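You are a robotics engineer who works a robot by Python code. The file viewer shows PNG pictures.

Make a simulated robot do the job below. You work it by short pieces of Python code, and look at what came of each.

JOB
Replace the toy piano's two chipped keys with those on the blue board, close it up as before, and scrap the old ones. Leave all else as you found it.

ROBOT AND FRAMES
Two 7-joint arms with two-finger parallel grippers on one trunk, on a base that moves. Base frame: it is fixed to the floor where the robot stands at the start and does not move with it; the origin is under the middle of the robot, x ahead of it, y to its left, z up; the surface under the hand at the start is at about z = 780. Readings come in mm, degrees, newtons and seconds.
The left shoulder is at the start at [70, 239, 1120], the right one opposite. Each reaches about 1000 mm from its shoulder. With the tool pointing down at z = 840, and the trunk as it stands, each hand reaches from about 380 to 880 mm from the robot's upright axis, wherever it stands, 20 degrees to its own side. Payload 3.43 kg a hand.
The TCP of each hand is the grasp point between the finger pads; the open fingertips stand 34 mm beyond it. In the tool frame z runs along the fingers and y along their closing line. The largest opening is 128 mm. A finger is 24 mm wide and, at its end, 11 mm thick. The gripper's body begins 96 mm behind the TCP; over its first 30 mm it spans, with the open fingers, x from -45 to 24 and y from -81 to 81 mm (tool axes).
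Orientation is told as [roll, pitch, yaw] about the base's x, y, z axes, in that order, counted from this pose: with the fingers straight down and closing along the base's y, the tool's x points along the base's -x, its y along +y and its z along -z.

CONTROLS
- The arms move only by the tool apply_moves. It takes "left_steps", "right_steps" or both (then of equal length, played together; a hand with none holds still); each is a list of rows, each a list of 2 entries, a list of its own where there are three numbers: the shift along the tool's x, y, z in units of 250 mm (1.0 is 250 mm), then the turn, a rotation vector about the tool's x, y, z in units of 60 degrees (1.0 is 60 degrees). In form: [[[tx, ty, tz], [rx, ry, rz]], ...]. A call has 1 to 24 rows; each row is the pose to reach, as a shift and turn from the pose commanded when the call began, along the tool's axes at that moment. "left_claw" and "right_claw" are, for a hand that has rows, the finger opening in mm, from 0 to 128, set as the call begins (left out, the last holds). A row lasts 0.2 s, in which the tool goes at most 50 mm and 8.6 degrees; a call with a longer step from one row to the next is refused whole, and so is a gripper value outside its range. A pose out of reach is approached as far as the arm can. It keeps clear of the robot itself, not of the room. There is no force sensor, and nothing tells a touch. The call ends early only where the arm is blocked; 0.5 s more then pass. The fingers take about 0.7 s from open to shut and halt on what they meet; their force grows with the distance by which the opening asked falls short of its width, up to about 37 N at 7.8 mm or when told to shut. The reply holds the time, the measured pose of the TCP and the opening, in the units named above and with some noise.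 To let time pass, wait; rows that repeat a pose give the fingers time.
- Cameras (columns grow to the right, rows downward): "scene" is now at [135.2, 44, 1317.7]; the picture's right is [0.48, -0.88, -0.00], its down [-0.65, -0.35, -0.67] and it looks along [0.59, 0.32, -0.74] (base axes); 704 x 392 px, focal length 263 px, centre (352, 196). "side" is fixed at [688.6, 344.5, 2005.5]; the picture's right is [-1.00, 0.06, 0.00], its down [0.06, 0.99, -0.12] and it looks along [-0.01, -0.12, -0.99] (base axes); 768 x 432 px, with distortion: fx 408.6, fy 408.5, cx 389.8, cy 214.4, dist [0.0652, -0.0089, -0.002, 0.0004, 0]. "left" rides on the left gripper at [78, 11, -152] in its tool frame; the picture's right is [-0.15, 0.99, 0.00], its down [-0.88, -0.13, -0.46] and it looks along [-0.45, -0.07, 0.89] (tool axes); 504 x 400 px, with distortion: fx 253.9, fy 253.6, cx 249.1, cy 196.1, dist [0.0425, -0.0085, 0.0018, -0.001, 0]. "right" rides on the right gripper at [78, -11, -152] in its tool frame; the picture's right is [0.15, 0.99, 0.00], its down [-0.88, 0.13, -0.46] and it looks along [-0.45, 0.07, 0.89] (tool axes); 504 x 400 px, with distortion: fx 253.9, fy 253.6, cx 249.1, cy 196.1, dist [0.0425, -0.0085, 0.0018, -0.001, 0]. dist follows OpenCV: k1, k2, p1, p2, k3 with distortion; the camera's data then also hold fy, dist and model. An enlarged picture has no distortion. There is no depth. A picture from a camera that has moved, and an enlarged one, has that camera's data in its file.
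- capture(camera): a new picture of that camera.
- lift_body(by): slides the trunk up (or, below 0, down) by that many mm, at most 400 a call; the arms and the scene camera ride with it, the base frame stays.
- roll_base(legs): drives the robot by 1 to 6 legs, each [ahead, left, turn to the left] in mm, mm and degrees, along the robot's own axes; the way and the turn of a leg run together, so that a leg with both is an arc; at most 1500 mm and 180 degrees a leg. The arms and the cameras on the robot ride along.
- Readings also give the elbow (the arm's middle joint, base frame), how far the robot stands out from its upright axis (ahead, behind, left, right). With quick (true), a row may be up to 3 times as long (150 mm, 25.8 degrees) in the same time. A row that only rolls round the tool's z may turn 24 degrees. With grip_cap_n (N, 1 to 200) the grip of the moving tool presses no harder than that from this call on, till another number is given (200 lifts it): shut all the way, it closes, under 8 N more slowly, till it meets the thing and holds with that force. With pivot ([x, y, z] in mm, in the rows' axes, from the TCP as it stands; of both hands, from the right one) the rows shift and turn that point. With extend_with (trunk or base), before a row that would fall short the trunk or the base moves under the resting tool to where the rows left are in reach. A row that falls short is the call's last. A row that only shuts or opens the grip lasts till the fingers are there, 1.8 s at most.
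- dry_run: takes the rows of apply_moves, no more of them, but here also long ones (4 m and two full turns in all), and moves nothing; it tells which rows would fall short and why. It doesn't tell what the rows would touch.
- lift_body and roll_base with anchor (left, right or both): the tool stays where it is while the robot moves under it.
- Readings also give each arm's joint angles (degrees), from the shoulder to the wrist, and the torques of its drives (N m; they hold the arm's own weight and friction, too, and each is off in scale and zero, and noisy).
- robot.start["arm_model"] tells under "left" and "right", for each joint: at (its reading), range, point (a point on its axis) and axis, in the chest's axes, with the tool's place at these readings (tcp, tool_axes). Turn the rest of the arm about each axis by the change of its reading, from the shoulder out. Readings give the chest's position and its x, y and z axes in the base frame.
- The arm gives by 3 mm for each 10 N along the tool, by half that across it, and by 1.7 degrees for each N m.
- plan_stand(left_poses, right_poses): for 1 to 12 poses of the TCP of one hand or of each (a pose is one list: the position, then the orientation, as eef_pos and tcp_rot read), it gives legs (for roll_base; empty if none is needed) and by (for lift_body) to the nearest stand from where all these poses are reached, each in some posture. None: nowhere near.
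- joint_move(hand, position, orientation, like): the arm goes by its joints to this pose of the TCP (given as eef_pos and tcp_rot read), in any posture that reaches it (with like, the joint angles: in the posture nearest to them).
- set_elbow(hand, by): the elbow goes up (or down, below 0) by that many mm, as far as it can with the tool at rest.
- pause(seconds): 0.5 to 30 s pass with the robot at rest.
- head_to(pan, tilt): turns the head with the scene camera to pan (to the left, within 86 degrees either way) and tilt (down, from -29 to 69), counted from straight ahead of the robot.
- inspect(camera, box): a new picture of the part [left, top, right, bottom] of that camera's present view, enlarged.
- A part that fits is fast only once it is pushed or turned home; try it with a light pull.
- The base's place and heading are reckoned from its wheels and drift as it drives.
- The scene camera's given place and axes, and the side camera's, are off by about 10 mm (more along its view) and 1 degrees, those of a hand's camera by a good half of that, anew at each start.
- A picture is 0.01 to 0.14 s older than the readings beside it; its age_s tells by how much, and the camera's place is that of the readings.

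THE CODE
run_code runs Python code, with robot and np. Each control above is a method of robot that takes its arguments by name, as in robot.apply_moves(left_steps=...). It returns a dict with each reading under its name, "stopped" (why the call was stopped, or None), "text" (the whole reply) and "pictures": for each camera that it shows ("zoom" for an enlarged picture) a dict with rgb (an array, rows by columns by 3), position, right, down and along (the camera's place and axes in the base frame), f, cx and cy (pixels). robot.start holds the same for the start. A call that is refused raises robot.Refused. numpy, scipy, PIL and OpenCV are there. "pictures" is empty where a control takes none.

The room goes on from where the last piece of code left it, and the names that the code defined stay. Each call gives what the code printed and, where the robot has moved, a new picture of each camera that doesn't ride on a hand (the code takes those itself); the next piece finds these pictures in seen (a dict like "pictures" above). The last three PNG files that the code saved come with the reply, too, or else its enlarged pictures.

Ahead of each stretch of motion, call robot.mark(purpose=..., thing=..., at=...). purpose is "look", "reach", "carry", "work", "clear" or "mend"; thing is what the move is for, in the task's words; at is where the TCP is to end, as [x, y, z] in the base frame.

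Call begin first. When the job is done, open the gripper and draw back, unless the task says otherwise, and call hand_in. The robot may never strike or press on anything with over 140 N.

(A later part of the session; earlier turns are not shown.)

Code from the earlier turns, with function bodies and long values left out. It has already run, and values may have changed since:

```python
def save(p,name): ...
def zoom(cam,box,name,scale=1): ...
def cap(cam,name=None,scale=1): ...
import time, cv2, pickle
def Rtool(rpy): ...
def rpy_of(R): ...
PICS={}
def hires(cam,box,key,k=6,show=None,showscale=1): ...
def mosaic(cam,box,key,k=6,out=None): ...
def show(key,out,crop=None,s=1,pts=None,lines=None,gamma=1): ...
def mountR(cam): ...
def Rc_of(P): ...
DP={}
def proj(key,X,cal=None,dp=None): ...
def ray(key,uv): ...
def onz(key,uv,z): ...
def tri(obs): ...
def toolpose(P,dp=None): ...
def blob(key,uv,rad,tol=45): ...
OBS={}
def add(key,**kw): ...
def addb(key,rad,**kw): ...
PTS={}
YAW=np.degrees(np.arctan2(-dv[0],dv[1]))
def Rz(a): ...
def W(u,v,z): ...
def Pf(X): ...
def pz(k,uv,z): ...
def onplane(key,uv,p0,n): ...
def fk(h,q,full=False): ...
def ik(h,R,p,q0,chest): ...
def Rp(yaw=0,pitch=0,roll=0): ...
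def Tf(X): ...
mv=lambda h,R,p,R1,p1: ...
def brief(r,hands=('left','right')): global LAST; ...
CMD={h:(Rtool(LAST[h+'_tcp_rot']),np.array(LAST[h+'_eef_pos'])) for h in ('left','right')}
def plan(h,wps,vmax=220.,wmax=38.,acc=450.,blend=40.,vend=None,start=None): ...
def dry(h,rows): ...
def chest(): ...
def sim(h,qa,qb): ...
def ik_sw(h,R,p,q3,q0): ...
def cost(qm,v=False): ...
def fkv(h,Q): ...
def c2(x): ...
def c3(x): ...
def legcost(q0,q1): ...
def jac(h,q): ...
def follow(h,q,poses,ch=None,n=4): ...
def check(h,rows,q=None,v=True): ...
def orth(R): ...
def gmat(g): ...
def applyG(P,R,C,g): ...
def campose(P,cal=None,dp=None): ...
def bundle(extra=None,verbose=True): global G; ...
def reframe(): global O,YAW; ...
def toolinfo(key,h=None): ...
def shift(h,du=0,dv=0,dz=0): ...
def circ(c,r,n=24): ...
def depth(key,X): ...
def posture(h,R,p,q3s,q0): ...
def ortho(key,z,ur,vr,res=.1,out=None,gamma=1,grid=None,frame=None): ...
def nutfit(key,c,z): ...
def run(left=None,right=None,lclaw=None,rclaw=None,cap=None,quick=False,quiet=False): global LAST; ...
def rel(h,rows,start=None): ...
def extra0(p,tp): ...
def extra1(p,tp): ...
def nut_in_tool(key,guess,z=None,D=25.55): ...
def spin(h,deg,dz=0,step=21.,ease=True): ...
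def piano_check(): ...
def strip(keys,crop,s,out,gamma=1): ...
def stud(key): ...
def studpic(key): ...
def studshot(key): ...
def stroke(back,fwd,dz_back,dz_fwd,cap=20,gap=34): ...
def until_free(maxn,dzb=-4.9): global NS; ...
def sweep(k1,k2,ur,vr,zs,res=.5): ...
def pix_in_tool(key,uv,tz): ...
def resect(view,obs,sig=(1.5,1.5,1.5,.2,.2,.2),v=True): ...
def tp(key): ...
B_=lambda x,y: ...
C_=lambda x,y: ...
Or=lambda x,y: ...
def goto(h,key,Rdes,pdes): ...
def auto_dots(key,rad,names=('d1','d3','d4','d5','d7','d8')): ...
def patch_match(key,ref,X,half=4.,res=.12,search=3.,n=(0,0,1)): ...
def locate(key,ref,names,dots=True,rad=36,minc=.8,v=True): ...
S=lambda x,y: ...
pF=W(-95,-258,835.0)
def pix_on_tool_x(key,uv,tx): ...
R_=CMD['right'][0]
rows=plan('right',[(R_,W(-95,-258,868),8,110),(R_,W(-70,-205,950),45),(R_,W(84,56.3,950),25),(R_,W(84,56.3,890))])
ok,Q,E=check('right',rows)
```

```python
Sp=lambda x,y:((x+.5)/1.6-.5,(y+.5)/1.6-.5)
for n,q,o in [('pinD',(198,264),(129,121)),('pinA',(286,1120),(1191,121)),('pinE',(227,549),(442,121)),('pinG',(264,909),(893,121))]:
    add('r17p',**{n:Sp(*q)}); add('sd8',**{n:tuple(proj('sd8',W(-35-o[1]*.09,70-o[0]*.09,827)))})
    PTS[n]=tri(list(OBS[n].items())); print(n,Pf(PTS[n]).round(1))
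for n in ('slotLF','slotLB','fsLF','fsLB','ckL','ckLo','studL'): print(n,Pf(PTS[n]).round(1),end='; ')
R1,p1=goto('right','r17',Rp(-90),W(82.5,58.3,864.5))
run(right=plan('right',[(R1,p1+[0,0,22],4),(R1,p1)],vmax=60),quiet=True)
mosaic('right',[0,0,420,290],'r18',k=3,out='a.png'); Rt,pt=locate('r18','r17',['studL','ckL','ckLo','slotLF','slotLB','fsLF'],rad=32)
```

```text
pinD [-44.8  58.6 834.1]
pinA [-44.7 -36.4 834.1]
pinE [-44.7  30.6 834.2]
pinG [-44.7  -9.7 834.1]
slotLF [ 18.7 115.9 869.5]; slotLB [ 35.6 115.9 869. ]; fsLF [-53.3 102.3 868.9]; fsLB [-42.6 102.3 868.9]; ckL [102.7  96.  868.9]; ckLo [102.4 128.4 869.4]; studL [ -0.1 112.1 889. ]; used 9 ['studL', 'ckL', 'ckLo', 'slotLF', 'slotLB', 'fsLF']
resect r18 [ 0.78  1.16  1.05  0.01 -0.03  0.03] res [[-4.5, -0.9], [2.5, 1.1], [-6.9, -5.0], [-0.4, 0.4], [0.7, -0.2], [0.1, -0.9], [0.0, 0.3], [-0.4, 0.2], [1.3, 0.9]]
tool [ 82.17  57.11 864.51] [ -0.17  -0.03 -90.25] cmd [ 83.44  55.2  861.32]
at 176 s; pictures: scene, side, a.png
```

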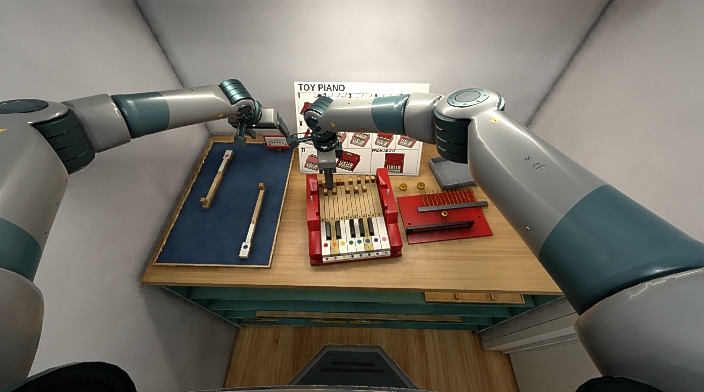

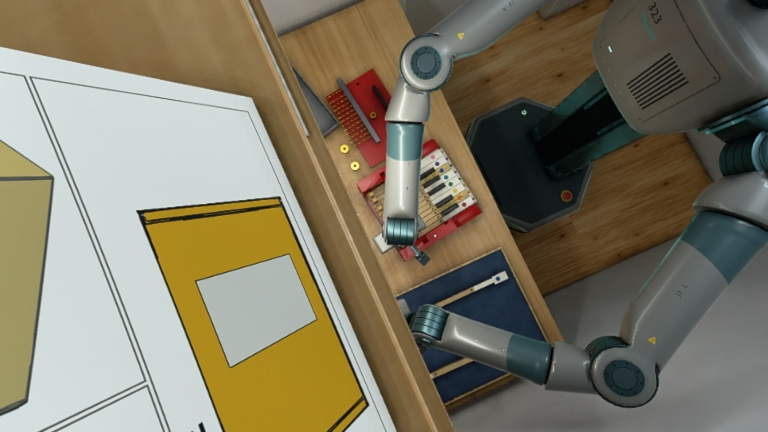

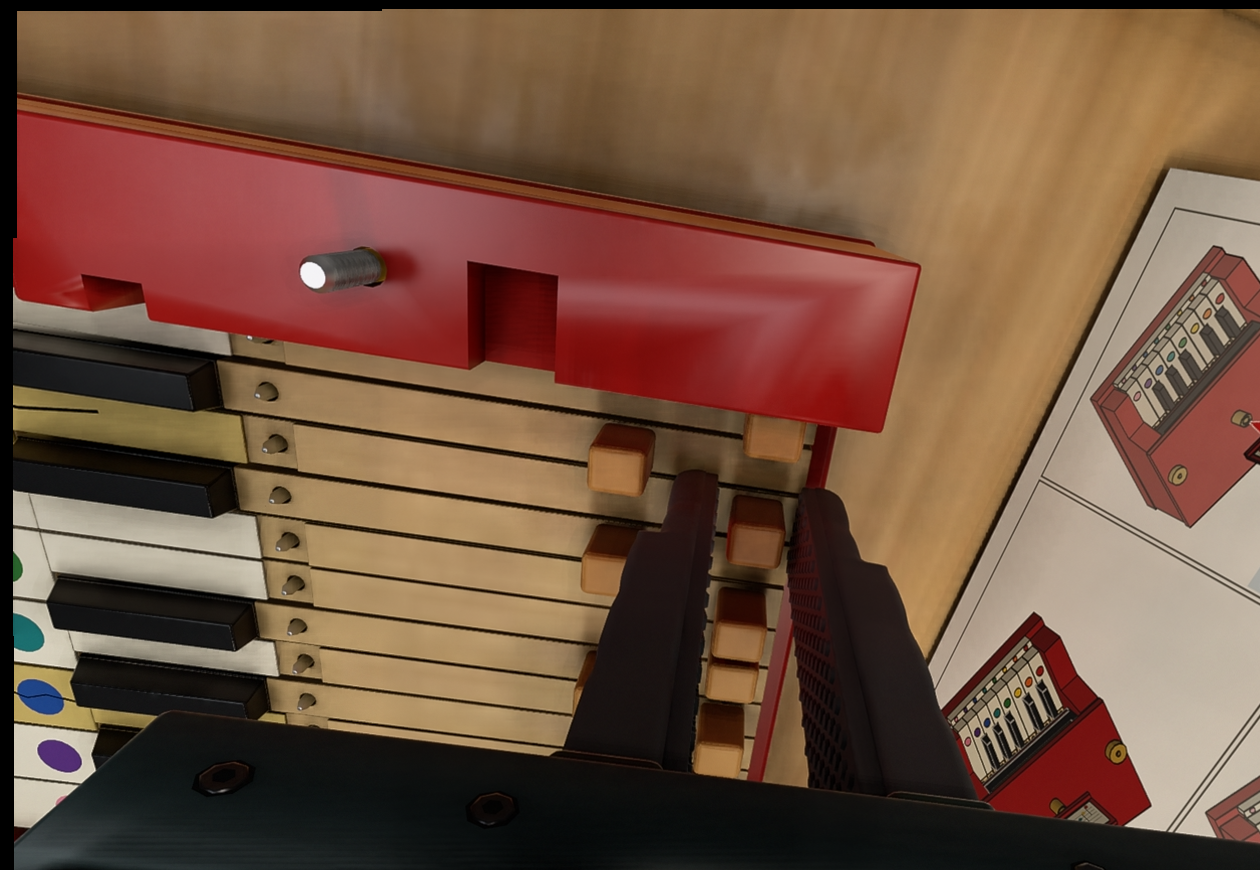

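```python
CKF=['studL','ckL','ckLo','slotLF','slotLB','fsLF']
r=run(right=[(CMD['right'][0],shift('right',du=.3,dv=.5))],rclaw=0,cap=200)
mosaic('right',[0,0,420,290],'kD0',k=3); locate('kD0','r17',CKF,dots=False)
robot.mark(purpose='work',thing='chipped orange key',at=shift('right',dz=40).round().tolist())
r=run(right=plan('right',[(CMD['right'][0],shift('right',dz=10))],vmax=15))
mosaic('right',[0,0,420,290],'kD1',k=3,out='a.png'); locate('kD1','r17',CKF,dots=False)
mosaic('scene',[305,180,375,270],'tmp'); show('tmp','b.png',s=2)
```

```text
t 176.7 stopped None base [66.0, -36.5, 20.5] chest [72.7, -33.2, 1318.1] out [836.0, 299.0, 555.0, 301.0]
  right uvz [ 83.6  55.9 864. ] rpy [ -0.1   0.  -90.2] gap 12.9 q [  78.   -3. -106.   57.  -92.   70.  -35.] elbow(bench) [-102. -199. 1217.]
   read-cmd [-0.2  0.2  2.7] [-0.34  0.11 -0.01] tq [29.91, -1.88, 7.29, 0.66, 0.0, -0.12, 0.1]
used 6 ['studL', 'ckL', 'ckLo', 'slotLF', 'slotLB', 'fsLF']
resect kD0 [ 0.43  0.95  0.96 -0.05  0.14 -0.02] res [[-0.1, 0.1], [0.2, 0.2], [-0.1, -0.2], [-0.3, -0.0], [0.1, 0.2], [0.3, -0.1]]
tool [ 82.65  57.15 864.45] [ -0.07  -0.14 -90.13] cmd [ 83.74  55.7  861.32]
t 177.9 stopped None base [66.0, -36.5, 20.5] chest [72.8, -33.1, 1318.1] out [836.0, 299.0, 555.0, 300.0]
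  right uvz [ 82.1  57.2 872.3] rpy [ -0.1   0.  -90.1] gap 12.9 q [  79.   -3. -106.   58.  -92.   71.  -34.] elbow(bench) [-103. -205. 1224.]
   read-cmd [-1.6  1.5  1. ] [-0.34  0.11  0.09] tq [30.73, -1.24, 7.76, -0.07, 0.18, 0.08, 0.05]
used 6 ['studL', 'ckL', 'ckLo', 'slotLF', 'slotLB', 'fsLF']
resect kD1 [-0.25  0.24 -1.13  0.01  0.04  0.03] res [[-0.3, 0.1], [0.1, 0.2], [0.1, 0.1], [-0.1, -0.3], [0.0, -0.3], [0.2, 0.1]]
tool [ 81.59  57.63 873.7 ] [ -0.07  -0.07 -90.12] cmd [ 83.74  55.7  871.32]
at 178 s; pictures: scene, side, a.png, b.png
```

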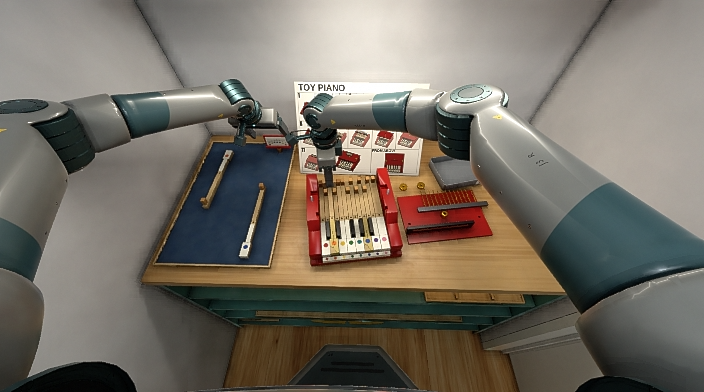

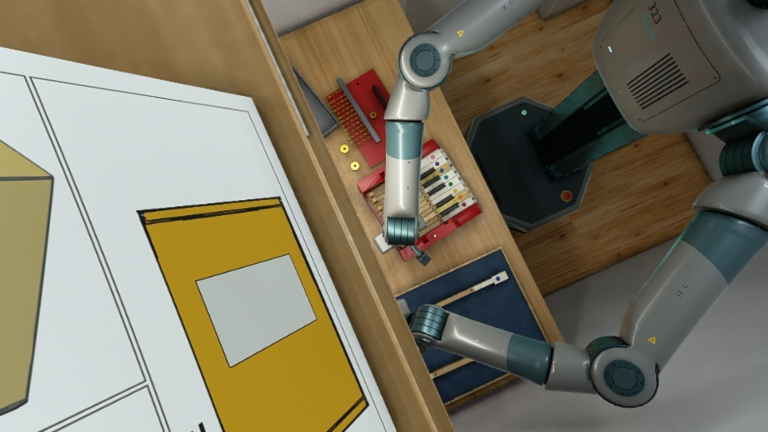

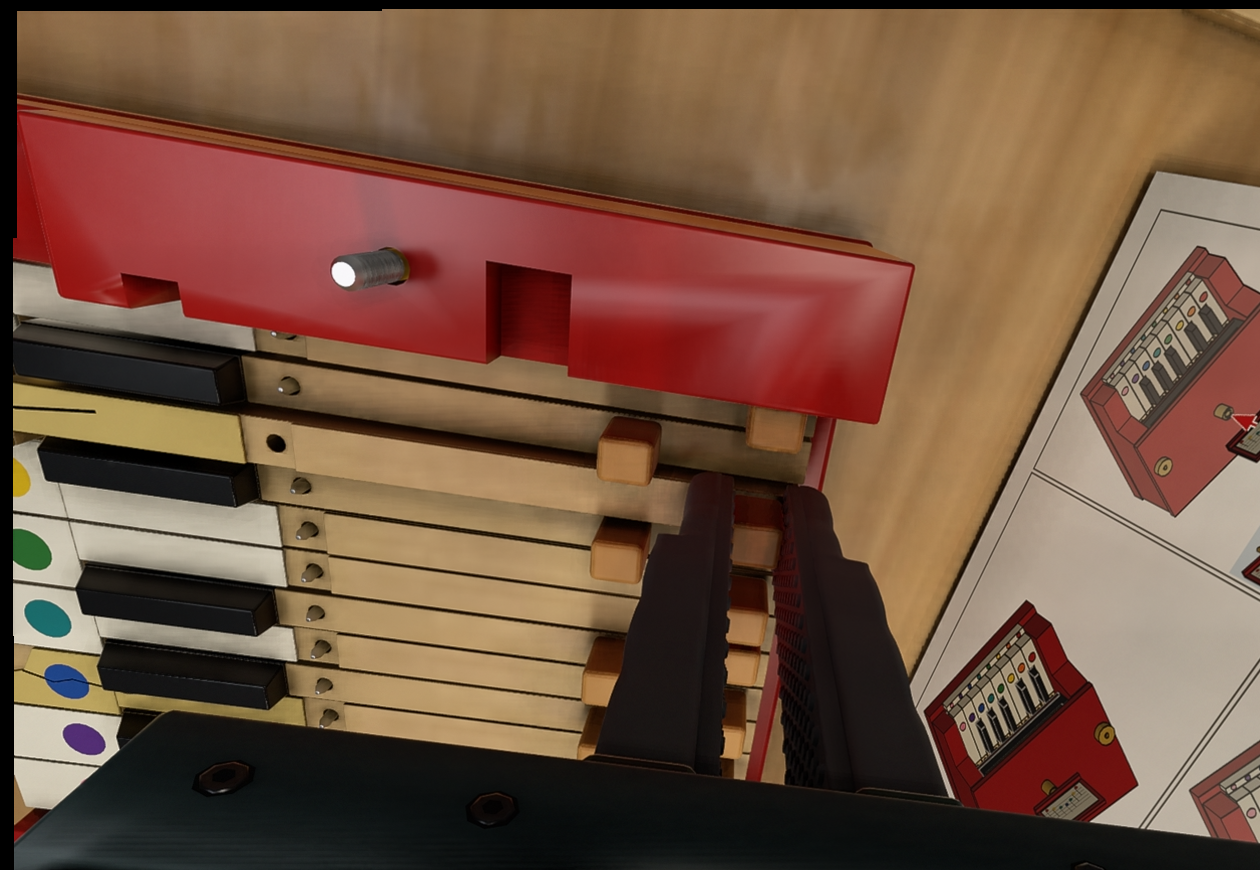

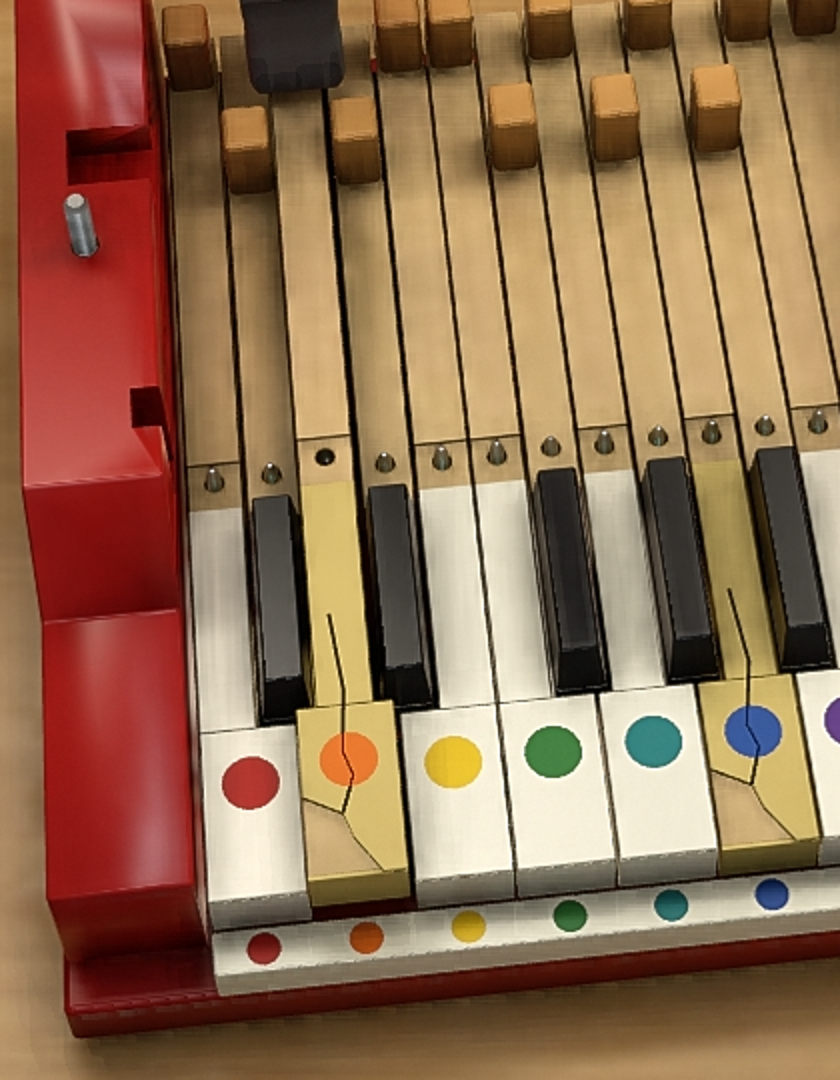

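```python
r=run(right=plan('right',[(CMD['right'][0],shift('right',dz=36))],vmax=35))
mosaic('right',[0,0,420,290],'kD2',k=3,out='a.png'); locate('kD2','r17',CKF,dots=False)
mosaic('scene',[305,170,375,270],'s7'); show('s7','b.png',s=2)
h=onz('s3b',(570,746),PTS['nbdot'][2]); print('head corner',Pf(h).round(1),'bottom',Pf(onplane('s3b',(574,759),h,(PTS['nbham']-PTS['nbdot'])*[1,1,0])).round(1))
print('tray',[Pf(onz('sc1',q,PTS['trFL'][2])).round() for q in [(241,850),(146,713),(620,684),(764,812)]],PTS['trFL'][2])
print('tray floor corner',Pf(onplane('sc1',(596,724),onz('sc1',(612,686),PTS['trFL'][2]),Rz(YAW+6.7)[:,0])).round())
```

```text
t 179.5 stopped None base [66.0, -36.5, 20.5] chest [72.9, -33.2, 1318.1] out [836.0, 299.0, 555.0, 299.0]
  right uvz [ 83.   57.8 909.1] rpy [ -0.1   0.1 -90.3] gap 12.9 q [  82.   -2. -105.   62.  -91.   73.  -33.] elbow(bench) [ -97. -213. 1249.]
   read-cmd [-0.7  2.1  1.8] [-0.24  0.11 -0.11] tq [31.08, -1.23, 8.48, -0.09, 0.18, 0.06, 0.11]
used 6 ['studL', 'ckL', 'ckLo', 'slotLF', 'slotLB', 'fsLF']
resect kD2 [ 0.19  0.15  0.14 -0.    0.05 -0.03] res [[-0.1, 0.1], [-0.0, -0.0], [0.1, -0.0], [-0.1, 0.2], [-0.0, -0.3], [0.1, 0.0]]
tool [ 83.1   57.09 909.75] [ -0.04  -0.08 -90.16] cmd [ 83.74  55.7  907.32]
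head corner [-121.3  325.6  806.3] bottom [-120.8  329.3  790.3]
tray [array([  51., -322.,  815.]), array([ 174., -311.,  815.]), array([ 208., -619.,  815.]), array([  88., -631.,  815.])] 815.0050164567716
tray floor corner [ 207. -623.  784.]
at 180 s; pictures: scene, side, a.png, b.png
```

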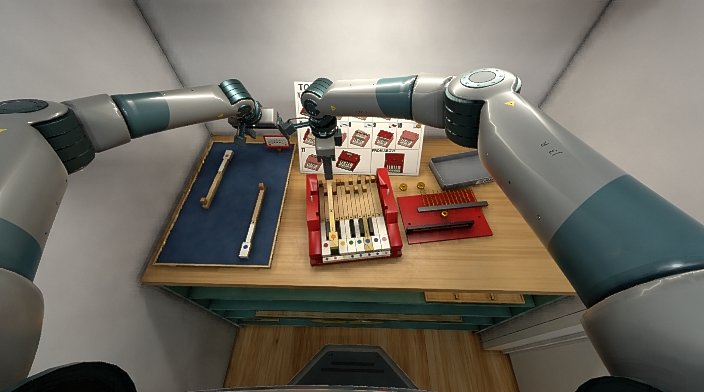

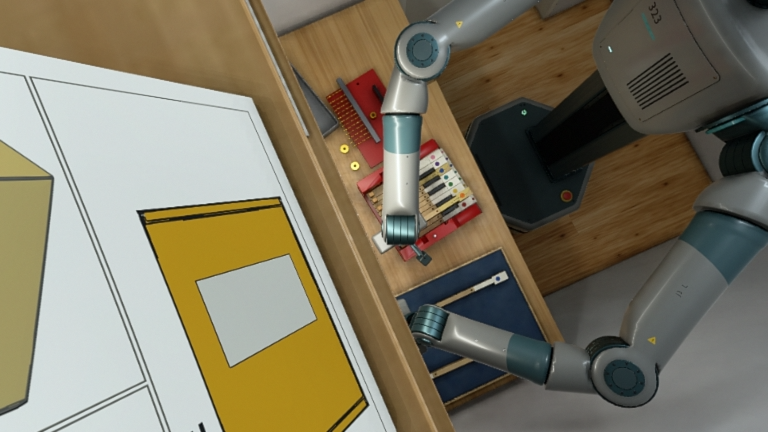

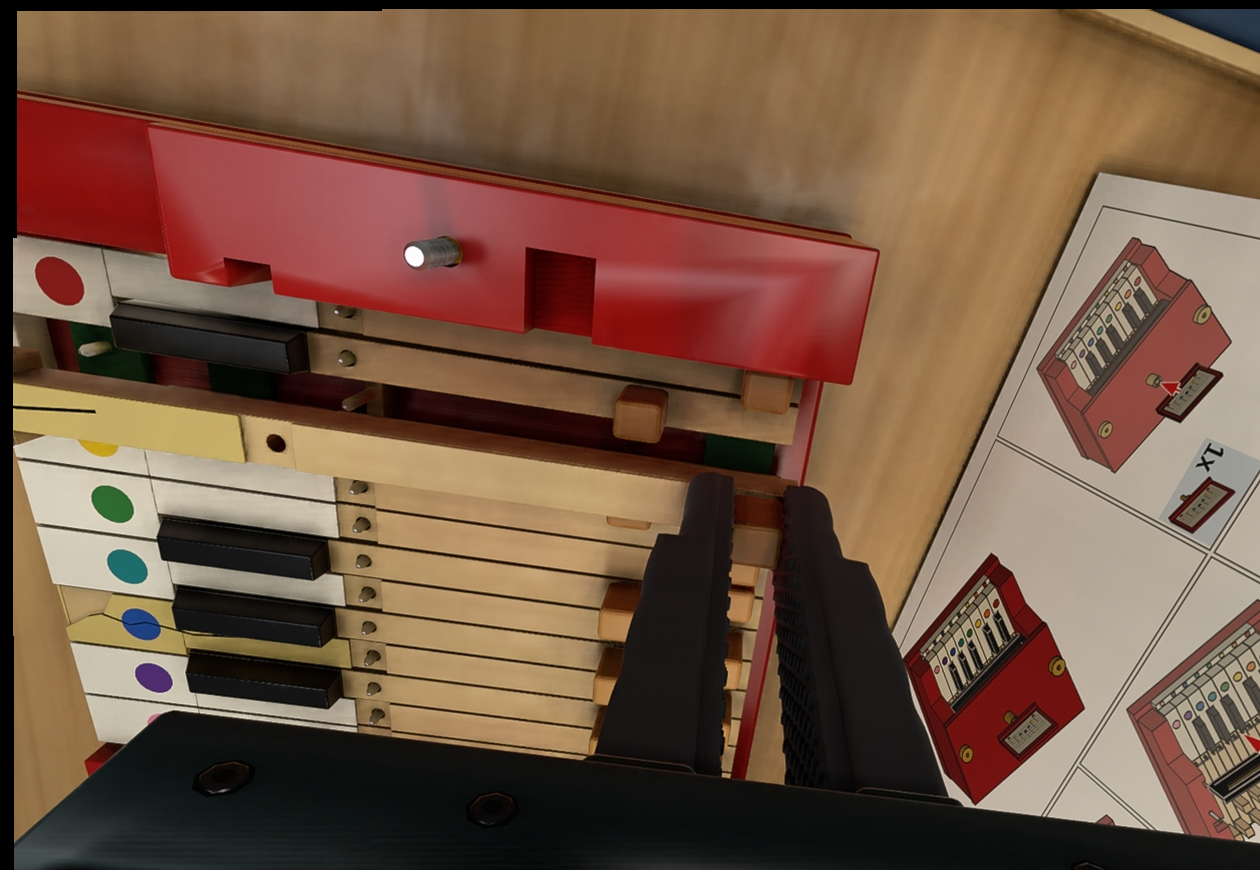

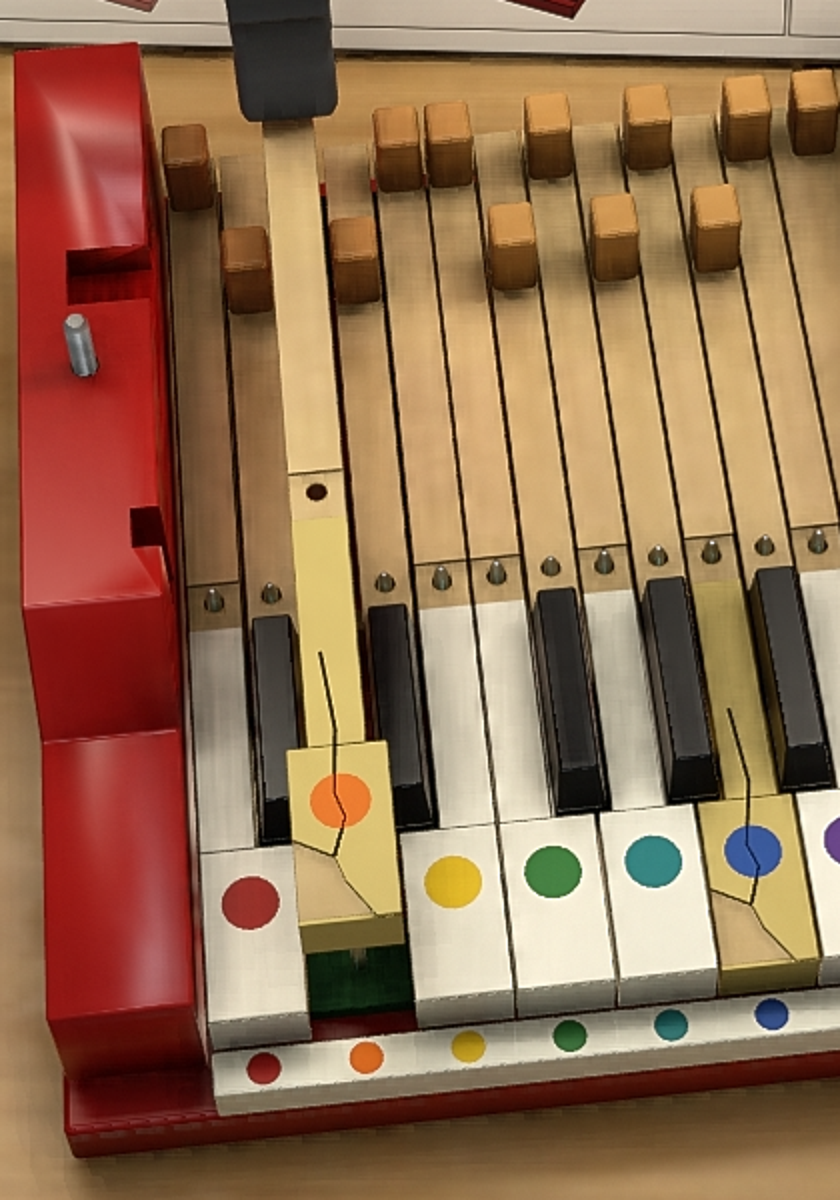

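```python
Rt_=Rp(6.5); pT1=W(118,-357,836)
rows=plan('right',[(CMD['right'][0],W(83.5,55,952),20),(Rp(2),W(112,-350,950),45),(Rt_,pT1+[0,0,16],8),(Rt_,pT1,None,40)])
ok,Q,E=check('right',rows); assert ok; dry('right',rows)
print([(Pf(p).round().tolist(),Pf(p+R@np.array([0,-238,52.]))[:2].round().tolist()) for R,p in rows])
robot.mark(purpose='carry',thing='chipped orange key',at=pT1.round().tolist())
r=run(right=rows)
mosaic('right',[0,0,420,290],'tr1',k=2,out='a.png'); toolinfo('tr1')
mosaic('scene',[420,130,540,205],'tmp'); show('tmp','b.png',s=1.5)
mosaic('side',[350,130,490,270],'sd9'); PICS['sd9']['view']='sd'
ortho('sd9',828,(-165,105),(30,90),.2,'c.png',grid=10)
```

```text
right 20 rows; end q [  74.   26. -103.   46.  -87.   66. -174.] margins [84. 21. 42. 44. 74. 40. -2.] elbow b -452.0 -210.0 zmin 1205.0 end elbow [-135. -416. 1205.]
Traceback (most recent call last):
  File "code85", line 4, in <module>
    ok,Q,E=check('right',rows); assert ok; dry('right',rows)
                                       ^^
AssertionError
at 180 s; pictures: none, as the robot has not moved
```

```python
Rt_=Rp(0); pT1=W(132,-355,836.5)
rows=plan('right',[(CMD['right'][0],W(83.5,55,952),20),(Rp(-4),W(112,-345,935),45),(Rt_,pT1+[0,0,16],8),(Rt_,pT1,None,40)])
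ok,Q,E=check('right',rows); assert ok; dry('right',rows)
print([(Pf(p).round().tolist(),Pf(p+R@np.array([0,-238,52.]))[:2].round().tolist()) for R,p in rows])
```

```text
right 19 rows; end q [  74.   23. -102.   39.  -85.   67. -171.] margins [85. 21. 42. 37. 74. 40.  1.] elbow b -446.0 -210.0 zmin 1200.0 end elbow [-128. -394. 1200.]
right 19 every row is in reach
[([84.0, 56.0, 916.0], [-154.0, 57.0]), ([84.0, 54.0, 940.0], [-154.0, 54.0]), ([85.0, 30.0, 951.0], [-152.0, 8.0]), ([88.0, -4.0, 949.0], [-145.0, -55.0]), ([90.0, -38.0, 948.0], [-134.0, -118.0]), ([93.0, -72.0, 947.0], [-119.0, -180.0]), ([95.0, -106.0, 945.0], [-101.0, -240.0]), ([97.0, -140.0, 944.0], [-80.0, -298.0]), ([100.0, -173.0, 942.0], [-56.0, -353.0]), ([102.0, -207.0, 941.0], [-30.0, -405.0]), ([105.0, -241.0, 939.0], [-1.0, -454.0]), ([107.0, -275.0, 938.0], [29.0, -500.0]), ([109.0, -309.0, 936.0], [61.0, -542.0]), ([115.0, -340.0, 921.0], [95.0, -577.0]), ([124.0, -351.0, 886.0], [117.0, -589.0]), ([130.0, -354.0, 861.0], [128.0, -592.0]), ([132.0, -355.0, 850.0], [132.0, -593.0]), ([132.0, -355.0, 842.0], [132.0, -593.0]), ([132.0, -355.0, 836.0], [132.0, -593.0])]
at 180 s; pictures: scene, side
```

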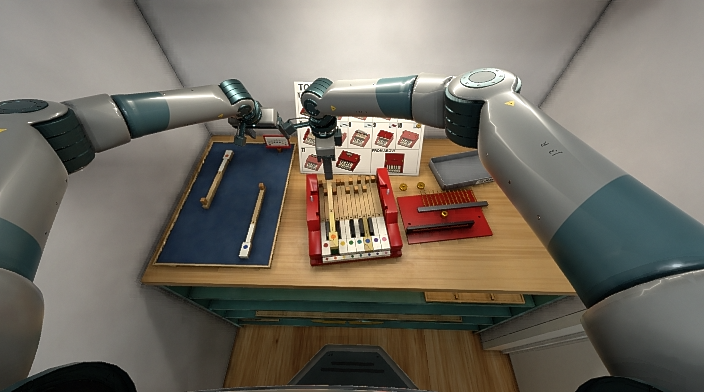

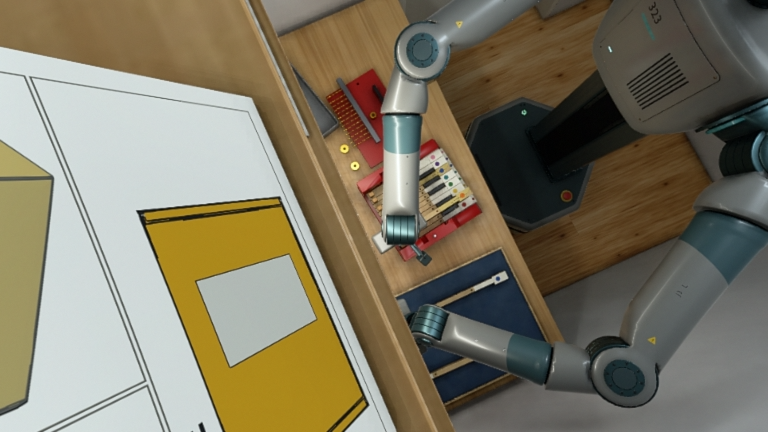

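```python
robot.mark(purpose='carry',thing='chipped orange key',at=pT1.round().tolist())
r=run(right=rows)
mosaic('right',[0,0,420,290],'tr1',k=2,out='a.png'); toolinfo('tr1')
mosaic('scene',[420,130,540,205],'tmp'); show('tmp','b.png',s=1.5)
mosaic('side',[350,130,490,270],'sd9'); PICS['sd9']['view']='sd'
ortho('sd9',828,(-165,105),(30,90),.2,'c.png',grid=10)
```

```text
t 184.5 stopped None base [66.0, -36.5, 20.5] chest [73.2, -35.3, 1314.6] out [836.0, 299.0, 554.0, 463.0]
  right uvz [ 131.9 -354.7  839. ] rpy [-0.1  0.1 -0.1] gap 12.9 q [  75.   25. -101.   43.  -87.   68. -168.] elbow(bench) [-133. -406. 1203.]
   read-cmd [-0.1  0.3  2.5] [-0.1   0.1  -0.06] tq [32.0, 2.8, 5.6, -0.65, -0.07, 0.05, 0.12]
tool by cam [ 133.1 -354.   839.7] [-0.12 -0.12 -0.17] read [ 131.9 -354.7  839. ] cmd [ 132.  -355.   836.5]
at 184 s; pictures: scene, side, a.png, b.png, c.png
```

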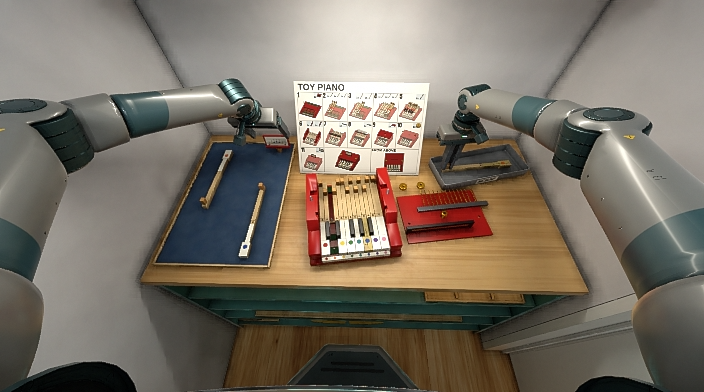

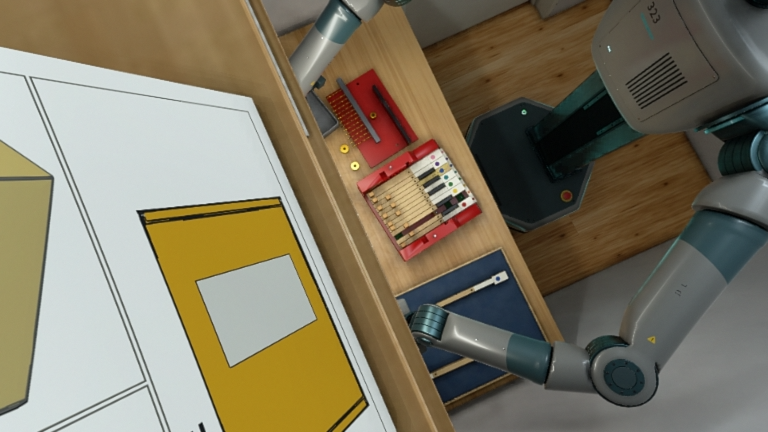

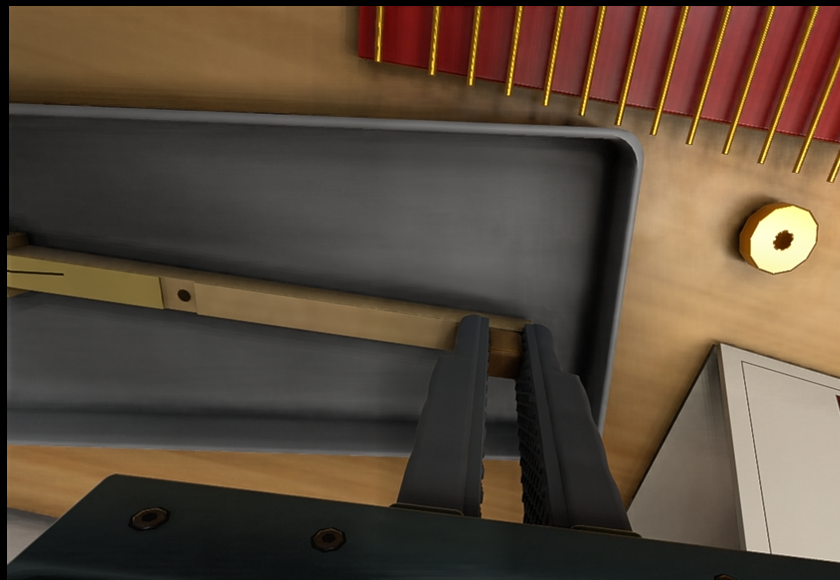

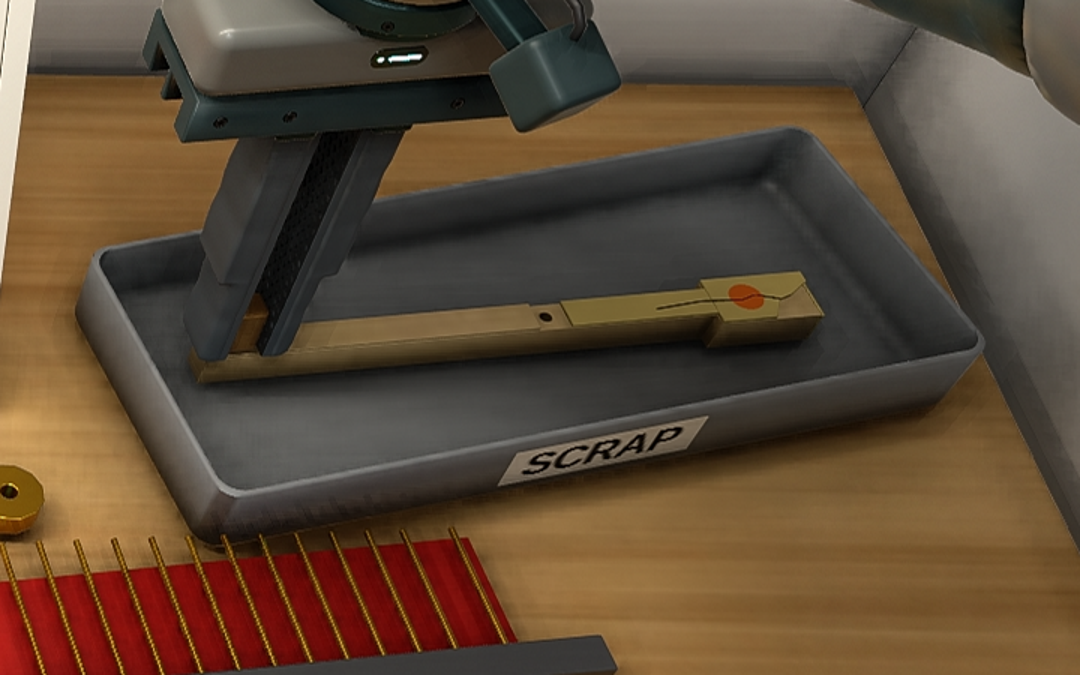

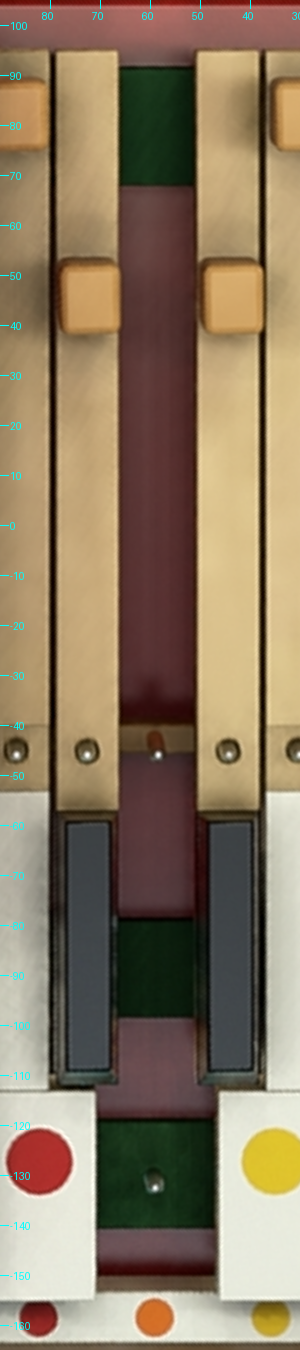

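```python
run(right=[(CMD['right'][0],shift('right',dz=-2))],quiet=True)
robot.mark(purpose='clear',thing='chipped orange key',at=W(132,-355,890).round().tolist())
run(right=[CMD['right']],rclaw=21,quiet=True)
robot.mark(purpose='reach',thing='chipped blue key',at=W(83,-37,865).round().tolist())
rows=plan('right',[(Rt_,W(131,-355,868),10,120),(Rp(-15),W(115,-305,945),45),(Rp(-90),W(83.3,-38.8,945),22),(Rp(-90),W(83.3,-38.8,889))])
ok,Q,E=check('right',rows); dry('right',rows)
print([Pf(p).round().tolist() for R,p in rows])
r=run(right=rows)
mosaic('right',[0,0,420,290],'r19',k=3,out='a.png'); Rt,pt=locate('r19','r17',['pinD','pinE','pinG','pinA','ckL','hamD'],rad=32)
mosaic('right',[225,140,275,190],'r19h',k=6); PICS['r19h']['view']='r19'; ortho('r19h',850,(70,96),(-50,-24),.05,'b.png',grid=2)
```

```text
right 17 rows; end q [  80.    8. -105.   67.  -93.   71.  -37.] margins [85. 31. 42. 39. 71. 40.  2.] elbow b -436.0 -288.0 zmin 1202.0 end elbow [ -97. -288. 1234.]
right 17 every row is in reach
[[132.0, -355.0, 843.0], [131.0, -354.0, 865.0], [126.0, -339.0, 892.0], [119.0, -316.0, 924.0], [114.0, -290.0, 940.0], [110.0, -264.0, 945.0], [107.0, -238.0, 945.0], [104.0, -212.0, 945.0], [101.0, -185.0, 945.0], [98.0, -159.0, 945.0], [94.0, -133.0, 945.0], [91.0, -106.0, 945.0], [88.0, -80.0, 945.0], [85.0, -54.0, 944.0], [83.0, -39.0, 923.0], [83.0, -39.0, 898.0], [83.0, -39.0, 889.0]]
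t 190.0 stopped None base [66.0, -36.5, 20.5] chest [73.0, -33.9, 1318.0] out [836.0, 299.0, 554.0, 355.0]
  right uvz [ 81.6 -36.5 889.4] rpy [  0.1  -0.1 -90. ] gap 20.7 q [  81.    9. -106.   69.  -93.   71.  -35.] elbow(bench) [ -97. -292. 1243.]
   read-cmd [-1.7  2.3  0.4] [-0.1  -0.1   0.04] tq [30.16, -1.03, 8.48, -0.02, 0.18, 0.01, 0.07]
used 4 ['pinG', 'pinA']
resect r19 [ 1.38 -4.89 -1.63  0.06  0.07 -1.34] res [[0.7, 1.2], [-0.8, 0.6], [-0.6, -1.3], [0.9, -0.7]]
tool [ 81.47 -30.62 890.7 ] [ -0.36  -0.26 -88.74] cmd [ 83.3 -38.8 889. ]
at 190 s; pictures: scene, side, a.png, b.png
```

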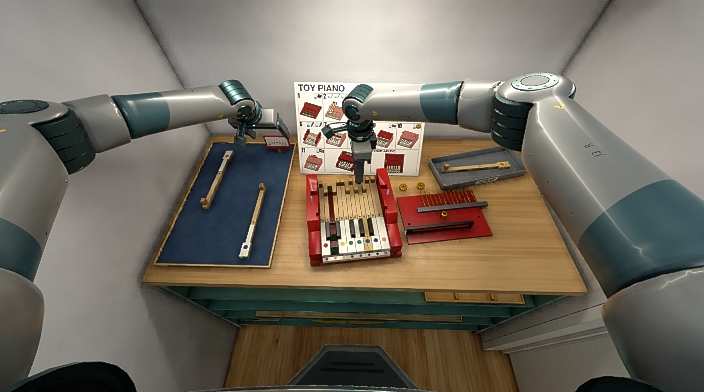

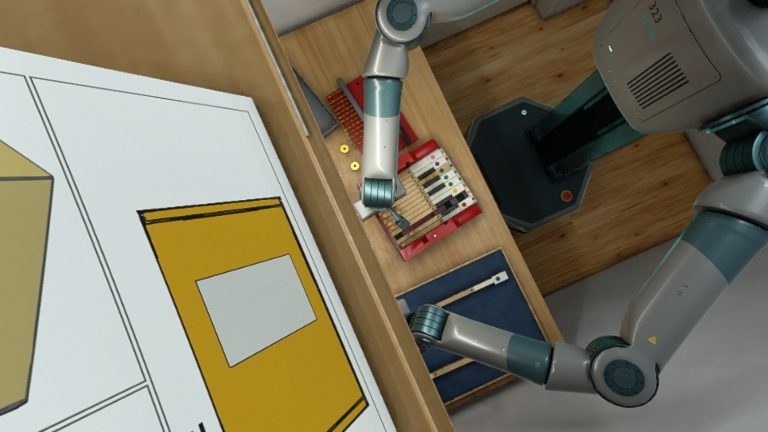

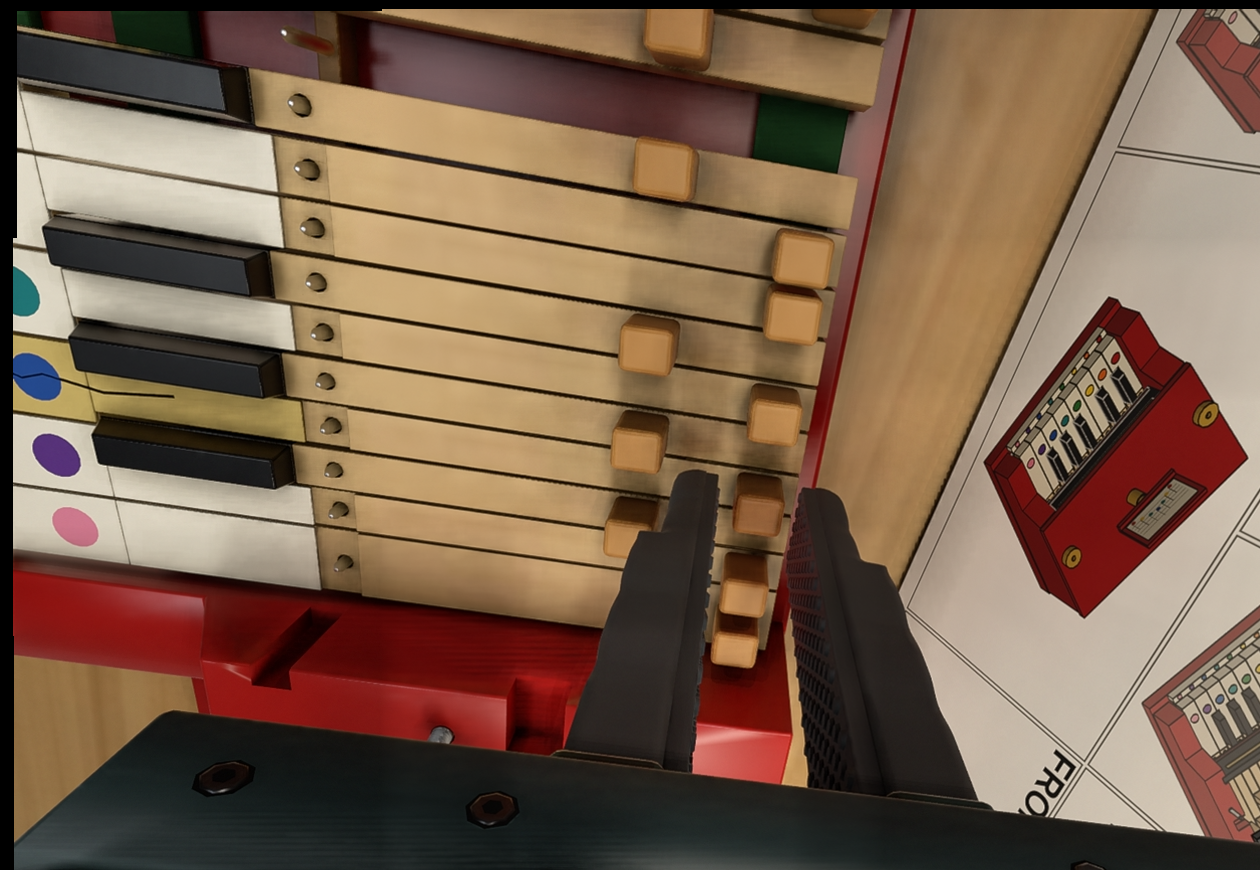

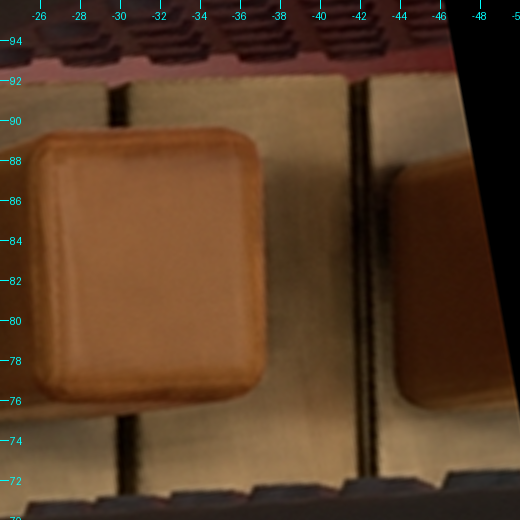

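```python
add('r19',pinD=(283,34),pinE=(297,170),pinG=(313,333),pinA=(322,428),hamA=(757,516.5),ckR=(790,733)); addb('r19',32,d7=(57,455),d8=(75,526))
add('r17h',hamD=tuple(proj('r17h',W(82.55,58.2,850))))
DP['r19']=np.zeros(6); s=bundle(extra1); reframe(); Rt,pt=tp('r19')
for n in ('hamA','hamD','pinA','pinD','pinE','pinG','ckR'): print(n,Pf(PTS[n]).round(1),end='; ')
ortho('r19h',850,(70,96),(-50,-24),.05,'b.png',grid=2)
```

```text
cost 70.2 rms 0.9 G [ 0.59 -0.85 -0.45]
  big trFL sc1 [4.3 0.9]
  big rB sc1 [0.3 3.8]
  big lD l2 [0.4 4.3]
scene [ 1.7  -1.21  0.91  0.76 -0.89 -0.96]
side [ 3.05 -1.35 10.98 -0.66  0.12  0.04]
left [ 5.76  3.67 -4.69 -0.01  0.03  0.21]
right [-2.67  4.48 -6.11  0.12  0.2  -0.47]
O [613.7 184.4   0. ] YAW 28.16
tool [ 80.98 -35.72 892.19] [  0.23  -0.23 -89.97] cmd [ 83.36 -38.77 889.  ]
hamA [ 82.7 -37.1 850.8]; hamD [ 82.7  58.3 850.1]; pinA [-44.6 -36.3 834.2]; pinD [-45.2  58.2 833. ]; pinE [-45.2  30.  833. ]; pinG [-44.6  -9.6 834.2]; ckR [102.  -96.5 869.8];
at 190 s; pictures: b.png
```

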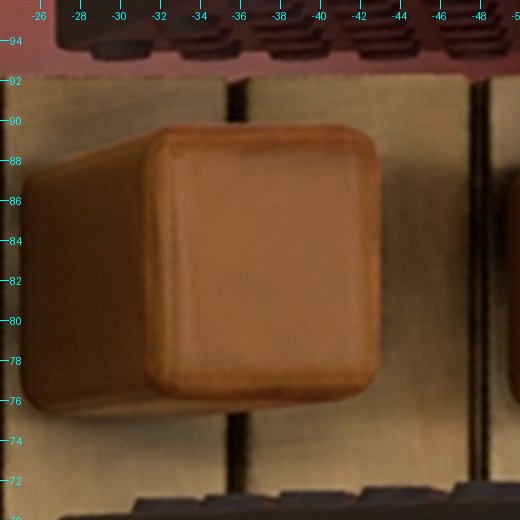

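```python
R1,p1=goto('right','r19',Rp(-90),W(82.6,-36.6,864.5))
run(right=plan('right',[(R1,p1+[0,0,22],4),(R1,p1)],vmax=60),quiet=True)
HAM=[W(82.7,30.1,850.2),W(82.7,16.5,850.2),W(82.7,-10.2,850.2),W(46.7,3.1,850.2),W(46.7,44.2,850.2),W(46.7,-23.6,850.2)]
def patch_match(key,ref,X,half=4.,res=.12,search=3.):
    x=Pf(X)
    A=ortho(ref,x[2],(x[0]-half,x[0]+half),(x[1]-half,x[1]+half),res).astype(np.float32)
    Bm=ortho(key,x[2],(x[0]-half-search,x[0]+half+search),(x[1]-half-search,x[1]+half+search),res).astype(np.float32)
    m=cv2.matchTemplate(Bm,A,cv2.TM_CCOEFF_NORMED); _,mx,_,(i,j)=cv2.minMaxLoc(m)
    return proj(key,W(x[0]+search-j*res,x[1]+search-i*res,x[2])),mx
def locate(key,ref,names,dots=False,rad=36,minc=.8,v=True,half=4.):
    view=PICS[key].get('view',key); DP[view]=np.zeros(6); H,Wd=PICS[key]['rgb'].shape[:2]
    obs=[o for o in auto_dots(key,rad) if o[2][0]>rad+22] if dots else []; used=[]
    for n in names:
        X=PTS[n] if isinstance(n,str) else n; q=proj(key,X)
        if not(40<q[0]<Wd-25 and 35<q[1]<H-25): continue
        q,c=patch_match(key,ref,X,half=half if isinstance(n,str) else 8.)
        if c>minc: obs.append((key,X,q)); used.append(n if isinstance(n,str) else '*')
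    if v: print('used',len(obs),used)
    resect(view,obs,v=v); return tp(key)
HOLES=[W(-45,v,826.7) for v in (30.1,16.5,-10.2,-63.8,-82.4)]
mosaic('right',[0,0,420,290],'r20',k=3,out='a.png'); Rt,pt=locate('r20','r19',HAM+HOLES)
e=Pf(pt)-[82.8,-37.1,864.5]; print(e)
assert abs(e[0])<1.6 and abs(e[1])<2.5 and abs(e[2])<2
r=run(right=[(CMD['right'][0],shift('right',du=-e[0],dv=-e[1]*.5))],rclaw=0,cap=200)
robot.mark(purpose='work',thing='chipped blue key',at=shift('right',dz=45).round().tolist())
r=run(right=plan('right',[(CMD['right'][0],shift('right',dz=24),4,20),(CMD['right'][0],shift('right',dz=45),None,45)]))
mosaic('right',[0,0,420,290],'kA1',k=3,out='b.png')
mosaic('scene',[335,170,405,270],'tmp'); show('tmp','c.png',s=1.5)
```

```text
used 11 ['*', '*', '*', '*', '*', '*', '*', '*', '*', '*', '*']
resect r20 [-0.77 -0.44 -0.34 -0.04  0.19  0.12] res [[0.1, -0.5], [0.1, 0.1], [0.0, 0.5], [-0.4, 0.1], [-0.5, -0.5], [-0.4, 0.6], [0.3, -0.1], [0.3, 0.0], [0.3, -0.3], [-0.0, 0.0], [-0.0, 0.1]]
tool [ 84.38 -36.91 864.77] [  0.25  -0.24 -89.98] cmd [ 84.98 -39.65 861.31]
[1.57803661 0.18652059 0.27343823]
t 191.6 stopped None base [66.0, -36.5, 20.5] chest [73.1, -33.8, 1318.0] out [836.0, 299.0, 554.0, 348.0]
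  right uvz [ 82.4 -36.9 864. ] rpy [ -0.   -0.1 -89.9] gap 12.7 q [  78.    8. -106.   66.  -94.   69.  -37.] elbow(bench) [ -98. -285. 1224.]
   read-cmd [-1.   2.8  2.7] [-0.33 -0.23  0.16] tq [31.34, -0.17, 8.08, 0.38, 0.05, -0.15, 0.17]
t 194.0 stopped None base [66.0, -36.5, 20.5] chest [73.9, -34.4, 1312.9] out [836.0, 299.0, 555.0, 361.0]
  right uvz [ 82.6 -39.8 908.6] rpy [ -0.3   0.3 -90. ] gap 12.7 q [  83.   10. -106.   71.  -91.   72.  -36.] elbow(bench) [ -95. -298. 1253.]
   read-cmd [-0.8 -0.1  2.3] [0.07 0.07 0.06] tq [31.0, -0.63, 8.59, 0.46, 0.0, -0.05, 0.12]
at 194 s; pictures: scene, side, a.png, b.png, c.png
```

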